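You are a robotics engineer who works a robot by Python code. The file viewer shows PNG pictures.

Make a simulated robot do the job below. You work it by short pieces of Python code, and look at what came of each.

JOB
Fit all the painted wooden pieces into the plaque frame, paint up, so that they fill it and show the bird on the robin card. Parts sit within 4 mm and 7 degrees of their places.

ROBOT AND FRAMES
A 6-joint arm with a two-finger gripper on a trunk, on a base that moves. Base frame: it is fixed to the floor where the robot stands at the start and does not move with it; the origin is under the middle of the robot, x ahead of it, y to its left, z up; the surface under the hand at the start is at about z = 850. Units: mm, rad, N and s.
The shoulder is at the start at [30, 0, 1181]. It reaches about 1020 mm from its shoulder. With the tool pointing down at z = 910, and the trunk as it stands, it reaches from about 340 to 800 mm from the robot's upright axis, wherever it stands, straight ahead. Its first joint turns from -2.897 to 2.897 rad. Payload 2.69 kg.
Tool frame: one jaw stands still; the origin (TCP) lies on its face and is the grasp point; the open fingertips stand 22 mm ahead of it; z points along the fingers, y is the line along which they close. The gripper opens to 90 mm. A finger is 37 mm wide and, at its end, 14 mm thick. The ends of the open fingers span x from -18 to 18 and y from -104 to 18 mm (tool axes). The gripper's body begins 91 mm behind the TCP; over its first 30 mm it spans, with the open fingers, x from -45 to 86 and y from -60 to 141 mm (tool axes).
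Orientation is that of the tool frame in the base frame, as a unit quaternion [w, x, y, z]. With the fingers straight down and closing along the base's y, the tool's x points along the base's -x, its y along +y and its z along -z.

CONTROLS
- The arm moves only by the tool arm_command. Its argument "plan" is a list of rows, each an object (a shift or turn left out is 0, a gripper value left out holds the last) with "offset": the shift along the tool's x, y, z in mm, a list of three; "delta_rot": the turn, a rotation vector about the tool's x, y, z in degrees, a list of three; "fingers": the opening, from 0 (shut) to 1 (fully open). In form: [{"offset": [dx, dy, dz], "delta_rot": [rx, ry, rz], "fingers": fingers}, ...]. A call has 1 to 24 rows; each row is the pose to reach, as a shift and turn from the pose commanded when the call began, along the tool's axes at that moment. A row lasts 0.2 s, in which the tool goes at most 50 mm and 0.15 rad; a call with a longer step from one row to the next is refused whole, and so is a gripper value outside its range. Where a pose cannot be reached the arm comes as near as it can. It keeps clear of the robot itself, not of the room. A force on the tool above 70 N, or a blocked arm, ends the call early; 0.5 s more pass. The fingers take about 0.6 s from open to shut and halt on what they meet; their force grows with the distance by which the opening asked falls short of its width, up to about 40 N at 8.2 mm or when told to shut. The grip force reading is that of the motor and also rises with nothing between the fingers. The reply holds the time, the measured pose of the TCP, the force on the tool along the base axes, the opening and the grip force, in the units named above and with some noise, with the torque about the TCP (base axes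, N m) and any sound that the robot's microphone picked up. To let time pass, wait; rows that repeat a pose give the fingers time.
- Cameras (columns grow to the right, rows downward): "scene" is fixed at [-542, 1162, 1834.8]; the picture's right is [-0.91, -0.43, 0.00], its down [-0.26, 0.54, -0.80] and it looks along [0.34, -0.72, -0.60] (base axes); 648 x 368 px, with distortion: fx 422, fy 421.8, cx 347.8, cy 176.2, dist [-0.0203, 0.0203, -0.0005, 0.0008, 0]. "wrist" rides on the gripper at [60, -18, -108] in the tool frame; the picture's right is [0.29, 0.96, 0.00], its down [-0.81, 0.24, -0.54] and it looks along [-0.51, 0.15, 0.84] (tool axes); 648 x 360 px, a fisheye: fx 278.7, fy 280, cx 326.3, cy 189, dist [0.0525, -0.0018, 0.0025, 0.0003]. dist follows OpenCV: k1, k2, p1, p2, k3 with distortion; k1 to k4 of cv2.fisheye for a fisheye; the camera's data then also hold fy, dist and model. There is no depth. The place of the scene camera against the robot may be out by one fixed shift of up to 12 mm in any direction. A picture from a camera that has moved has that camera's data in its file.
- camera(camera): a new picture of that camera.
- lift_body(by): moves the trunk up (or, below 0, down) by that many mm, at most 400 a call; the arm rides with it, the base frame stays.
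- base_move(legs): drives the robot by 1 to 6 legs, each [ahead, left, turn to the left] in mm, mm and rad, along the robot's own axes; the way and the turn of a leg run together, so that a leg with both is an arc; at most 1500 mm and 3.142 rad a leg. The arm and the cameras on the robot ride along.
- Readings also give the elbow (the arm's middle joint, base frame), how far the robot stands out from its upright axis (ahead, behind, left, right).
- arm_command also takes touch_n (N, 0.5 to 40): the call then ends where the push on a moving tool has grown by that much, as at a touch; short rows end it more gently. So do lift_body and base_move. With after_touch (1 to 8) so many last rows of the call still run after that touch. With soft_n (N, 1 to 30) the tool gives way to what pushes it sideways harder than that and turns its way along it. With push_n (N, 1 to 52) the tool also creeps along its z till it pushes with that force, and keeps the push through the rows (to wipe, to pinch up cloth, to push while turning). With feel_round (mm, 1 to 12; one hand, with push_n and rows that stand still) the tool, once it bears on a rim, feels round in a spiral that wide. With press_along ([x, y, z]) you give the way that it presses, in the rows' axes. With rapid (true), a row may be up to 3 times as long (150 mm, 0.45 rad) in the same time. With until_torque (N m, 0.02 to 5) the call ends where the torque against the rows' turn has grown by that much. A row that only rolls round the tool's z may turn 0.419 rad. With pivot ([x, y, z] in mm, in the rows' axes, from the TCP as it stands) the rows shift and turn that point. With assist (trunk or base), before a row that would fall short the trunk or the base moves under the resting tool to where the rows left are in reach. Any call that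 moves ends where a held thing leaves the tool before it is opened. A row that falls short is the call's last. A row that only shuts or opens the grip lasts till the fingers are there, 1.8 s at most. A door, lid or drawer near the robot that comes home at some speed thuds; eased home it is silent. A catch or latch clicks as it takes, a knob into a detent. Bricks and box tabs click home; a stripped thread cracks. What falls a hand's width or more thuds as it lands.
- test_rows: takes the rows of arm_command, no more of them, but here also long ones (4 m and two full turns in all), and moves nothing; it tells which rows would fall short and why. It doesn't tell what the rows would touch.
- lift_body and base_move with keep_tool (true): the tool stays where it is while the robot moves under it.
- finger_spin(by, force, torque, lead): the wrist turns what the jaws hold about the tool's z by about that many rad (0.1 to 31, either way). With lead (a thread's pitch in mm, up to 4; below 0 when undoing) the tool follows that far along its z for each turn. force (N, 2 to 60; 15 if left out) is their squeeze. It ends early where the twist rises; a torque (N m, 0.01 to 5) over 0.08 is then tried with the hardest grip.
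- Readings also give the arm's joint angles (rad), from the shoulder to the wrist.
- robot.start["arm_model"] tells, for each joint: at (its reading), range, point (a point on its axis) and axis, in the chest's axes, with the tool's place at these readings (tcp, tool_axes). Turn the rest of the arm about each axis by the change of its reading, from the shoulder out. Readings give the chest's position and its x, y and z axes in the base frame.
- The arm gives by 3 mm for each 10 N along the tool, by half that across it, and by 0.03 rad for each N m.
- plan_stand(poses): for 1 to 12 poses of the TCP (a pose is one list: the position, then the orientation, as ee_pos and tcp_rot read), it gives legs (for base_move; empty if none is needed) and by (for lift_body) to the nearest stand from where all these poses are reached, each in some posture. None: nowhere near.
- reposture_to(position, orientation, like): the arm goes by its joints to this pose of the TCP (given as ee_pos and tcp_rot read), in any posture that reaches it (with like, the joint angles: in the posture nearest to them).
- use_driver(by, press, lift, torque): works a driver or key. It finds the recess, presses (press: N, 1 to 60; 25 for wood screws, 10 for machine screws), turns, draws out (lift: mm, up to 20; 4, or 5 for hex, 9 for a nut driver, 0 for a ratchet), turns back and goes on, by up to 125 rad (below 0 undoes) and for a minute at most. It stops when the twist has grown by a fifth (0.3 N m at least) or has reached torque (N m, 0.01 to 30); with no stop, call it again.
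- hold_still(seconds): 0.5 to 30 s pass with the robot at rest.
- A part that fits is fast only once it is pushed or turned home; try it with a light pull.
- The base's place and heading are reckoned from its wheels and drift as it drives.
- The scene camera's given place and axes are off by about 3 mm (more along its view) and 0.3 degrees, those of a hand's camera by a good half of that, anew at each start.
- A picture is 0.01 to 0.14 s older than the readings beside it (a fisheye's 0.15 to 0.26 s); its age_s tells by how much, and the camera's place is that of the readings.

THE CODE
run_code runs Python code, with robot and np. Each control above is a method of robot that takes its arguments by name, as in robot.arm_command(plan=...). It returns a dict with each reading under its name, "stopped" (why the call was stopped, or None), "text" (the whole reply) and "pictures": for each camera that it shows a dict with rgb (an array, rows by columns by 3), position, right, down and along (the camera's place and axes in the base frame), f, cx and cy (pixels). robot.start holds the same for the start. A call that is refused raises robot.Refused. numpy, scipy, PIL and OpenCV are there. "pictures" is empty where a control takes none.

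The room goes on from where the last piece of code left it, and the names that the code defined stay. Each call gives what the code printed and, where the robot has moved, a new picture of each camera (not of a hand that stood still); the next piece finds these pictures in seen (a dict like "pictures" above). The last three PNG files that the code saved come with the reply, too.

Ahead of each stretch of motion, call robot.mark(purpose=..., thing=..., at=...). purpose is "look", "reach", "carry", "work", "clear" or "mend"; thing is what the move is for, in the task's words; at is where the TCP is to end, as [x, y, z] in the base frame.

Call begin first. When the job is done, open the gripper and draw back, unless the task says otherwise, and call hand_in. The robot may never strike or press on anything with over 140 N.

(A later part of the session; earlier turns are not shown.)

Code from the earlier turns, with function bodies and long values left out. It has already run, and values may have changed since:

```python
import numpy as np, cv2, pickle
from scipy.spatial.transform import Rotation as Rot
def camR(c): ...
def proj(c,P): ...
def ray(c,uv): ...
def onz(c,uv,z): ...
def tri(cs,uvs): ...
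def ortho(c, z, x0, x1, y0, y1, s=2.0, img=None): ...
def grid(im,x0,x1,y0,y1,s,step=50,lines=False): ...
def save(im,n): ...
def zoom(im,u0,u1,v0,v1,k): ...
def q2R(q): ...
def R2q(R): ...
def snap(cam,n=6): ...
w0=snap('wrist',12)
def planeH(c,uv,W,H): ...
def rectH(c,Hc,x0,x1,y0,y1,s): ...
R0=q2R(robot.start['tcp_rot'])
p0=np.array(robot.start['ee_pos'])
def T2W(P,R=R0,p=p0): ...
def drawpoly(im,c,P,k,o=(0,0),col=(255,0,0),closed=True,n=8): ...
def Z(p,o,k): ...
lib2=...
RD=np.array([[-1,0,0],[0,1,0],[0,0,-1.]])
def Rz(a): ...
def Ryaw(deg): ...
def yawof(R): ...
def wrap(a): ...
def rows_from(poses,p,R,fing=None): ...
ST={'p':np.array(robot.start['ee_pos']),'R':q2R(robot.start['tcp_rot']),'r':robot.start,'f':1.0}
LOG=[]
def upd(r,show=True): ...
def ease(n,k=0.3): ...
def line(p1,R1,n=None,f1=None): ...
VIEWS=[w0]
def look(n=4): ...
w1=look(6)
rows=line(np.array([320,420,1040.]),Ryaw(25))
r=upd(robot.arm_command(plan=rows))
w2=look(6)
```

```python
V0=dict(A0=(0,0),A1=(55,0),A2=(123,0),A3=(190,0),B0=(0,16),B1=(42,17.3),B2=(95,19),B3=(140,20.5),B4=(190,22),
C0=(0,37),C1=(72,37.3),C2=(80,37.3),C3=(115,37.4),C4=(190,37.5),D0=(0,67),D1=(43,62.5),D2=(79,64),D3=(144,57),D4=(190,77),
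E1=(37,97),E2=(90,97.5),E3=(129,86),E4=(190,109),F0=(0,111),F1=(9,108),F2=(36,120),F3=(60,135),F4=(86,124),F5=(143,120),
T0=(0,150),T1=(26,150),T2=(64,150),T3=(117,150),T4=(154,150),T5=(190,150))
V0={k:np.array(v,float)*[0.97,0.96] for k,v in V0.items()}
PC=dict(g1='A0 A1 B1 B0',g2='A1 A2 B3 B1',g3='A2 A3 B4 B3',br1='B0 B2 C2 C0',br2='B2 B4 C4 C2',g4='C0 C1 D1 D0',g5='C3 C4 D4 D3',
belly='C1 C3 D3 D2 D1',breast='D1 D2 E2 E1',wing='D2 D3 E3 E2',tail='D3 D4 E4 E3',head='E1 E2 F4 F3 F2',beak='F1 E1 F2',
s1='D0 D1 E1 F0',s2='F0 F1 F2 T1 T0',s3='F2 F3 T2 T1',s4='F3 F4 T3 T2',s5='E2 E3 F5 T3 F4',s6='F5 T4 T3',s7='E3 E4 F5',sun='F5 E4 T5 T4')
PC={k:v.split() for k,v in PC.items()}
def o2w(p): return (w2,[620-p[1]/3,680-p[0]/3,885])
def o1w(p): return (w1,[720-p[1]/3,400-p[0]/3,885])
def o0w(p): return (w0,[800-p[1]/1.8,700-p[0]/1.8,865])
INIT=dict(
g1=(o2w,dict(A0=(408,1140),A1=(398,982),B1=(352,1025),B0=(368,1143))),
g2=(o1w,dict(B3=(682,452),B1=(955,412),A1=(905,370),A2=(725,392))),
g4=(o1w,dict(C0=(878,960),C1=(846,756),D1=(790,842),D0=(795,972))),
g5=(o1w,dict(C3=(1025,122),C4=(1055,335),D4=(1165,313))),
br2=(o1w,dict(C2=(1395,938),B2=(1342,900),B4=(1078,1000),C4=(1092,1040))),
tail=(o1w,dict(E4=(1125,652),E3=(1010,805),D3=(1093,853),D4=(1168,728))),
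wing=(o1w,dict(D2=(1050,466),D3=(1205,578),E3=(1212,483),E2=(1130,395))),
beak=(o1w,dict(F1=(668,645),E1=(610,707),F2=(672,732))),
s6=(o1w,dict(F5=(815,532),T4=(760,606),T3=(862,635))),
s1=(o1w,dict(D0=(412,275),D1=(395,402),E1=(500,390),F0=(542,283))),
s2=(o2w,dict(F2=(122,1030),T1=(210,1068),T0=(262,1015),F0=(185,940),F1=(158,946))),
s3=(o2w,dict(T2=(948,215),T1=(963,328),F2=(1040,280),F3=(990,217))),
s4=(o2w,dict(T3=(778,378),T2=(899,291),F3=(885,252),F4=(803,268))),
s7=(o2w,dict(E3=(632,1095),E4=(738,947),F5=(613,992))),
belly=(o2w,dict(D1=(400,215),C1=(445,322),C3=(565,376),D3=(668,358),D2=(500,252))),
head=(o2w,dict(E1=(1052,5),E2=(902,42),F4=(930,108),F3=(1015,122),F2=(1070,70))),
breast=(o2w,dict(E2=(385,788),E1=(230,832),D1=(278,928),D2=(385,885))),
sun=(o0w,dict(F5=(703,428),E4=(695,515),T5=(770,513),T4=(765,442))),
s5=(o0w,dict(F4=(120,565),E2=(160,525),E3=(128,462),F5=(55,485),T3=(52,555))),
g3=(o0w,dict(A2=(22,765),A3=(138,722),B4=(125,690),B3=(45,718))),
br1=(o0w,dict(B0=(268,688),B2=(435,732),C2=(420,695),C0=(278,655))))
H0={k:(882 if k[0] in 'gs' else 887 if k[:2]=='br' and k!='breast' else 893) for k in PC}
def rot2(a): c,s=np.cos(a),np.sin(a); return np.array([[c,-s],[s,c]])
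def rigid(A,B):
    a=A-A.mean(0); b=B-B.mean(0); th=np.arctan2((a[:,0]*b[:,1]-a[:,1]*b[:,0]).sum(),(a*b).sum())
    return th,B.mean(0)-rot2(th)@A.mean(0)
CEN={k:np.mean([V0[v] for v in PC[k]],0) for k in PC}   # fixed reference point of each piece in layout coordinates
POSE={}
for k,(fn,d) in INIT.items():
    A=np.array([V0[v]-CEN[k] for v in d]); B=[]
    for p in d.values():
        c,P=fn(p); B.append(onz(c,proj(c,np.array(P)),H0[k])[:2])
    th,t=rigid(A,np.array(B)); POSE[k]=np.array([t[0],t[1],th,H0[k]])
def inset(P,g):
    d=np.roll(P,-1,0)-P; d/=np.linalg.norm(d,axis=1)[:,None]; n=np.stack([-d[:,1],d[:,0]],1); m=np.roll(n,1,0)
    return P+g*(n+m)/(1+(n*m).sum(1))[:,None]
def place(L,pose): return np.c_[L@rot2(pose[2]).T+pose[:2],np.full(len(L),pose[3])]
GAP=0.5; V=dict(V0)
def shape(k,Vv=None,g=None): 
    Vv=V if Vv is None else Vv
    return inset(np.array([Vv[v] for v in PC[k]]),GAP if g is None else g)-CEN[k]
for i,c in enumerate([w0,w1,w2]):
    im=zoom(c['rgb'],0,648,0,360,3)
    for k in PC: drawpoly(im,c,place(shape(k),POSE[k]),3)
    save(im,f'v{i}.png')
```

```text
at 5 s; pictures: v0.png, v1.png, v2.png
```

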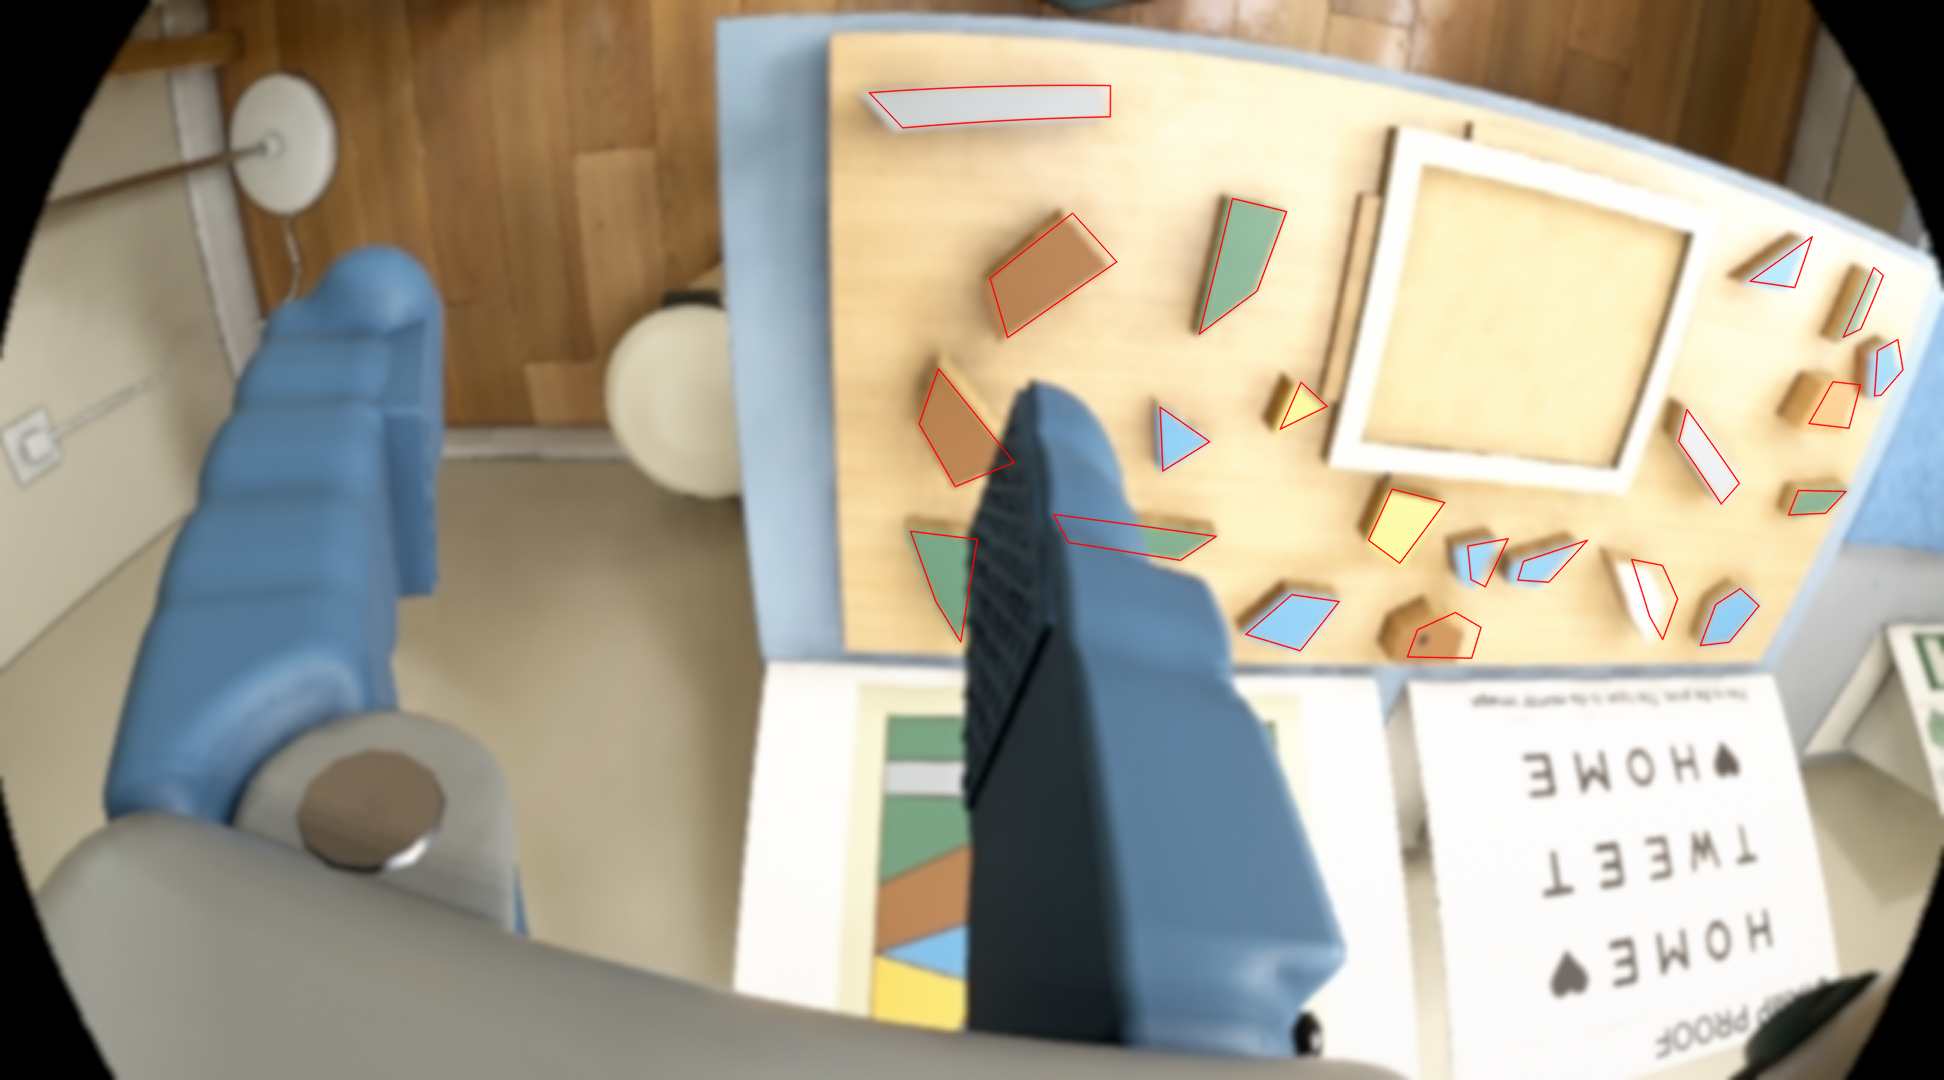

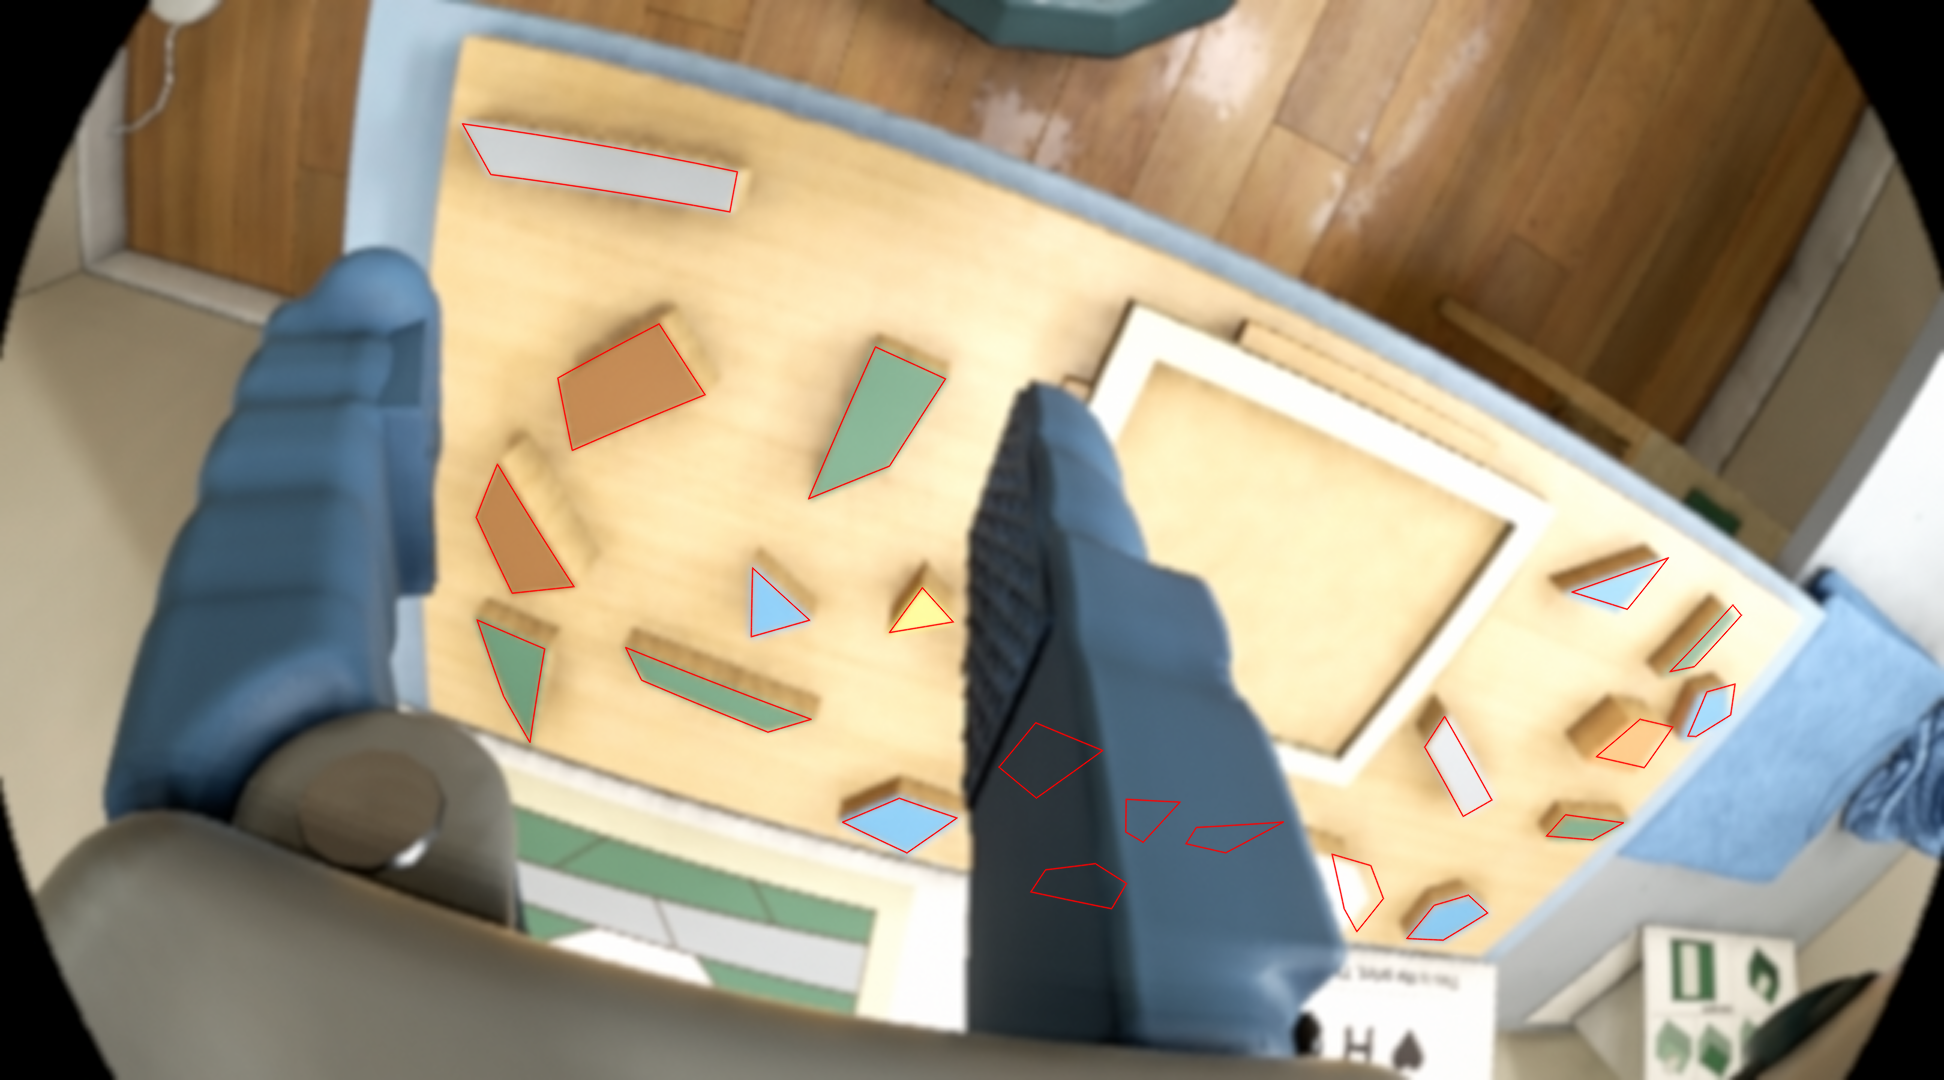

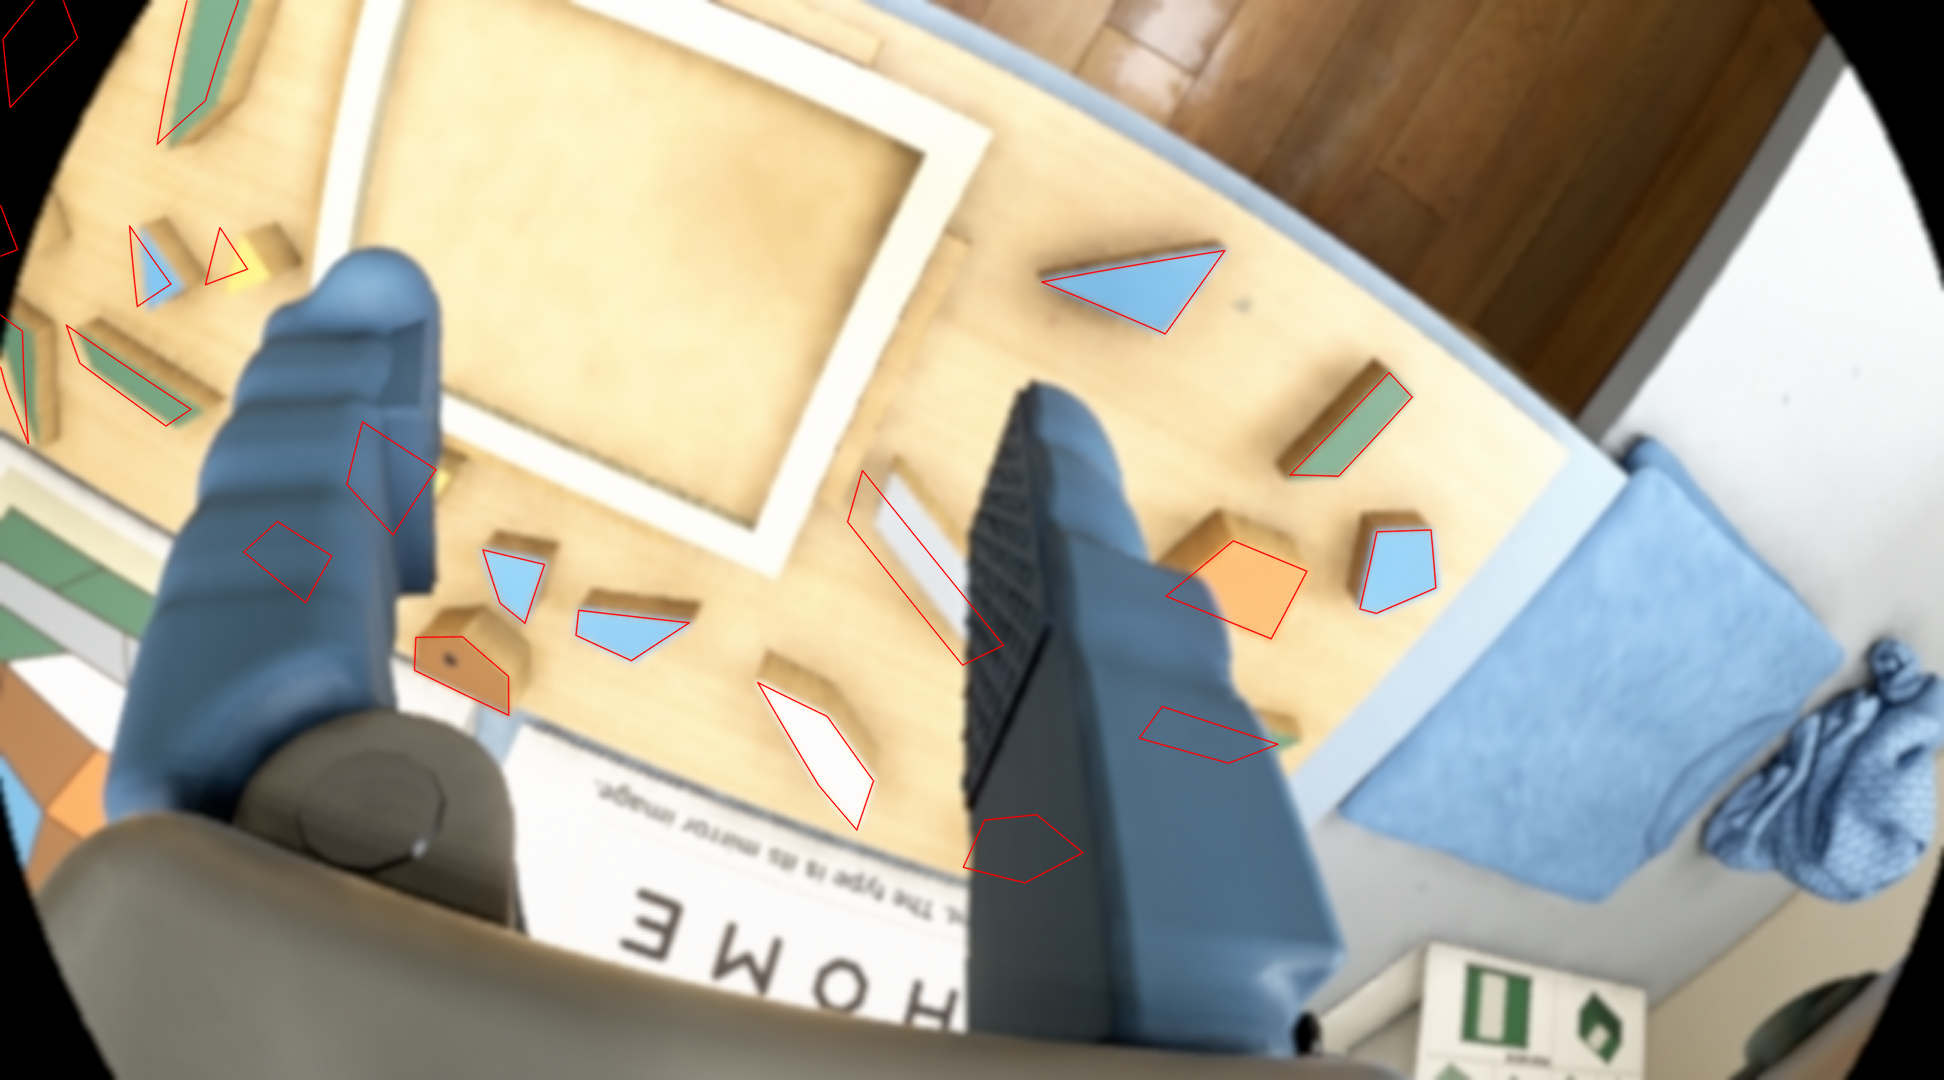

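```python
lib3=r'''
from scipy.optimize import least_squares
from scipy.ndimage import map_coordinates
from scipy.sparse import lil_matrix
FIXP=np.array([(1028,376),(1075,385),(1115,425),(1132,490),(1155,555),(1210,572),(1235,630),(1240,690),(1275,745),(1350,945),(1340,985),(1330,1080),(960,1080),(960,700),(962,520),(990,455)])/3.
MOVP=np.array([(380,240),(425,255),(446,305),(445,595),(405,602),(402,705),(470,725),(515,780),(530,935),(100,830),(100,780),(140,640),(165,560),(205,450),(262,315),(315,280),(335,252)])/3.
BODYP=np.array([(0,880),(100,815),(170,805),(300,850),(520,925),(740,985),(970,1022),(1350,1055),(1700,1040),(1760,985),(1900,965),(1944,1080),(0,1080)])/3.
def basemask(mov=True):
    m=np.zeros((360,648),np.uint8)
    for P in [FIXP,BODYP]+([MOVP] if mov else []): cv2.fillPoly(m,[np.round(P).astype(np.int32)],1)
    yy,xx=np.mgrid[:360,:648]; m[np.hypot(xx-326.3,yy-189)>326]=1
    m[:1]=1;m[-1:]=1;m[:,:1]=1;m[:,-1:]=1
    return m
def samp(im,uv):
    uv=np.asarray(uv,np.float32); sh=uv.shape[:-1]; uv=uv.reshape(-1,2)
    return np.stack([map_coordinates(im[...,i],[uv[:,1],uv[:,0]],order=1,mode='nearest') for i in range(3)],-1).reshape(sh+(3,))
def edgepts(c,P3,sr=2.0,step=2.0,mask=None,margin=2.5,hw=2.0,flip=False,minc=18,skip=()):
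    # P3: CCW polygon seen from above; returns edge index, pixel, contrast, inner colour
    im=c['rgb']; out=[]
    n=len(P3)
    for j in range(n):
        if j in skip: continue
        a,b=P3[j],P3[(j+1)%n]; ua,ub=proj(c,np.array([a,b])); L=np.linalg.norm(ub-ua)
        if L<2*margin+1 or L>900: continue
        ts=np.linspace(margin/L,1-margin/L,max(2,int((L-2*margin)/step)+1))
        X=a+(b-a)*ts[:,None]; u=proj(c,X); d=proj(c,X+(b-a)*1e-3)-u; d/=np.linalg.norm(d,axis=1)[:,None]
        e=(b-a)/np.linalg.norm(b-a); no=np.array([e[1],-e[0],0])*(-1 if flip else 1)
        o=proj(c,X+no*0.1)-u; nn=np.stack([d[:,1],-d[:,0]],1); nn*=np.sign((nn*o).sum(1))[:,None]
        ss=np.arange(-(sr+hw+.5),sr+hw+.51,0.25)
        U=u[:,None]+nn[:,None]*ss[None,:,None]
        pr=samp(im,U); h=int(hw/.25)
        for i in range(len(ts)):
            if not(2<u[i,0]<645 and 2<u[i,1]<357): continue
            p=pr[i]; g=np.linalg.norm(p[4:]-p[:-4],axis=1); s2=ss[2:-2]
            ok=np.abs(s2)<=sr
            k=np.argmax(g*ok*(1-0.25*(s2/sr)**2))+2
            if abs(ss[k])>=sr-1e-6: continue
            ci=p[max(k-h-1,0):k-h+2].mean(0); co=p[k+h-1:k+h+2].mean(0); D=co-ci; con=np.linalg.norm(D)
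            if con<minc: continue
            al=(p[k-h:k+h+1]-ci)@D/con**2
            al=np.clip(al,0,1); s=ss[k+h]-(al[1:]+al[:-1]).sum()/2*.25
            q=u[i]+nn[i]*s
            if mask is not None:
                bad=False
                for t in(-hw-.5,0,hw+.5):
                    w=np.round(q+nn[i]*t).astype(int)
                    if not(0<=w[0]<648 and 0<=w[1]<360) or mask[w[1],w[0]]: bad=True
                if bad: continue
            out.append((j,q[0],q[1],con,*ci,*co))
    return np.array(out).reshape(-1,10)
def corr(c,he,dv=np.zeros(6)):
    # he: mounting correction in camera axes (mm, rad); dv: this view's own correction in camera axes
    d=dict(c); R=camR(c); x=he[:6]+dv
    d['position']=c['position']+x[:3]@R
    R2=Rot.from_rotvec(x[3:]).as_matrix().T@R
    d['right'],d['down'],d['along']=R2
    if len(he)>6:
        d['f']=c['f']*(1+he[6]); d['fy']=c['fy']*(1+he[6]); d['cx']=c['cx']+he[7]; d['cy']=c['cy']+he[8]
    return d
def linedist(P,j,X):
    a=P[j]; e=P[(j+1)%len(P)]-a; e=e/np.linalg.norm(e,axis=1)[:,None]
    return (X[:,0]-a[:,0])*e[:,1]-(X[:,1]-a[:,1])*e[:,0],np.stack([e[:,1],-e[:,0]],1)
def pxscale(c,X,n2):
    n3=np.c_[n2,np.zeros(len(n2))]; t3=np.c_[-n2[:,1],n2[:,0],np.zeros(len(n2))]
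    u=proj(c,X); a=proj(c,X+n3*.1)-u; t=proj(c,X+t3*.1)-u; t/=np.linalg.norm(t,axis=1)[:,None]
    return np.abs(a[:,0]*t[:,1]-a[:,1]*t[:,0])*10
'''
open('lib3.py','w').write(lib3); exec(lib3)
M0=basemask()
for c in(w0,w1,w2): c['mask']=M0
H0={k:(874 if k[0] in 'gs' else 877 if k[:2]=='br' and k!='breast' else 880) for k in PC}; H0['belly']=877
for k,(fn,d) in INIT.items():
    A=np.array([V0[v]/[0.97,0.96]*[1,.99]-CEN[k] for v in d]); B=[]
    for p in d.values():
        c,P=fn(p); B.append(onz(c,proj(c,np.array(P)),H0[k])[:2])
    th,t=rigid(A,np.array(B)); POSE[k]=np.array([t[0],t[1],th,H0[k]])
V={k:v/[0.97,0.96]*[1,.99] for k,v in V0.items()}
for n,pp in [('NL',[(w0,(1692,235)),(w1,(1511,522)),(w2,(923,153))]),('FL',[(w0,(1618,470)),(w1,(1338,758)),(w2,(754,534))]),('NR',[(w0,(1420,165)),(w1,(1155,361))]),
  ('oNL',[(w1,(1553,510)),(w2,(993,133))]),('oFL',[(w0,(1626,492)),(w1,(1343,786)),(w2,(775,577))]),('board NR',[(w0,(831,33)),(w1,(464,38))]),('eye',[(w0,(1423,640)),(w2,(450,659))]),
  ('s7 F5',[(w0,(1790,288)),(w1,(1618,611)),(w2,(1163,335))]),('g4 C1',[(w0,(1199,334)),(w1,(810,499)),(w2,(170,149))])]:
    P,e=tri([a for a,b in pp],[Z(b,(0,0),3) for a,b in pp]); print(n,P.round(1),np.round(e,1).tolist())
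for i,c in enumerate([w0,w1,w2]):
    im=zoom(c['rgb'],0,648,0,360,3)
    for k in PC: drawpoly(im,c,place(shape(k),POSE[k]),3)
    save(im,f'v{i}.png')
```

```text
NL [301.6 380.5 873.1] [[-0.2, -0.6], [0.9, -0.5], [-1.1, 1.9]]
FL [449.8 420.  873.2] [[-0.5, 0.2], [0.9, -0.3], [-0.4, 0.3]]
NR [349.3 196.1 873.4] [[0.2, 0.3], [-0.2, -0.5]]
oNL [282.5 392.5 874.4] [[1.0, -1.3], [-1.5, 2.0]]
oFL [460.5 437.2 874.7] [[-0.3, 0.6], [1.0, -1.2], [-0.8, 0.7]]
board NR [385.7 -90.5 862.4] [[0.1, 0.3], [-0.1, -0.3]]
eye [598.5 342.3 883.7] [[-0.0, -0.2], [-0.0, 0.2]]
s7 F5 [291.  478.1 878.1] [[-0.2, 0.4], [0.9, -0.8], [-0.8, 0.7]]
g4 C1 [471.3 120.  876. ] [[-0.4, 0.5], [0.9, -0.4], [-0.3, -0.2]]
at 5 s; pictures: v0.png, v1.png, v2.png
```

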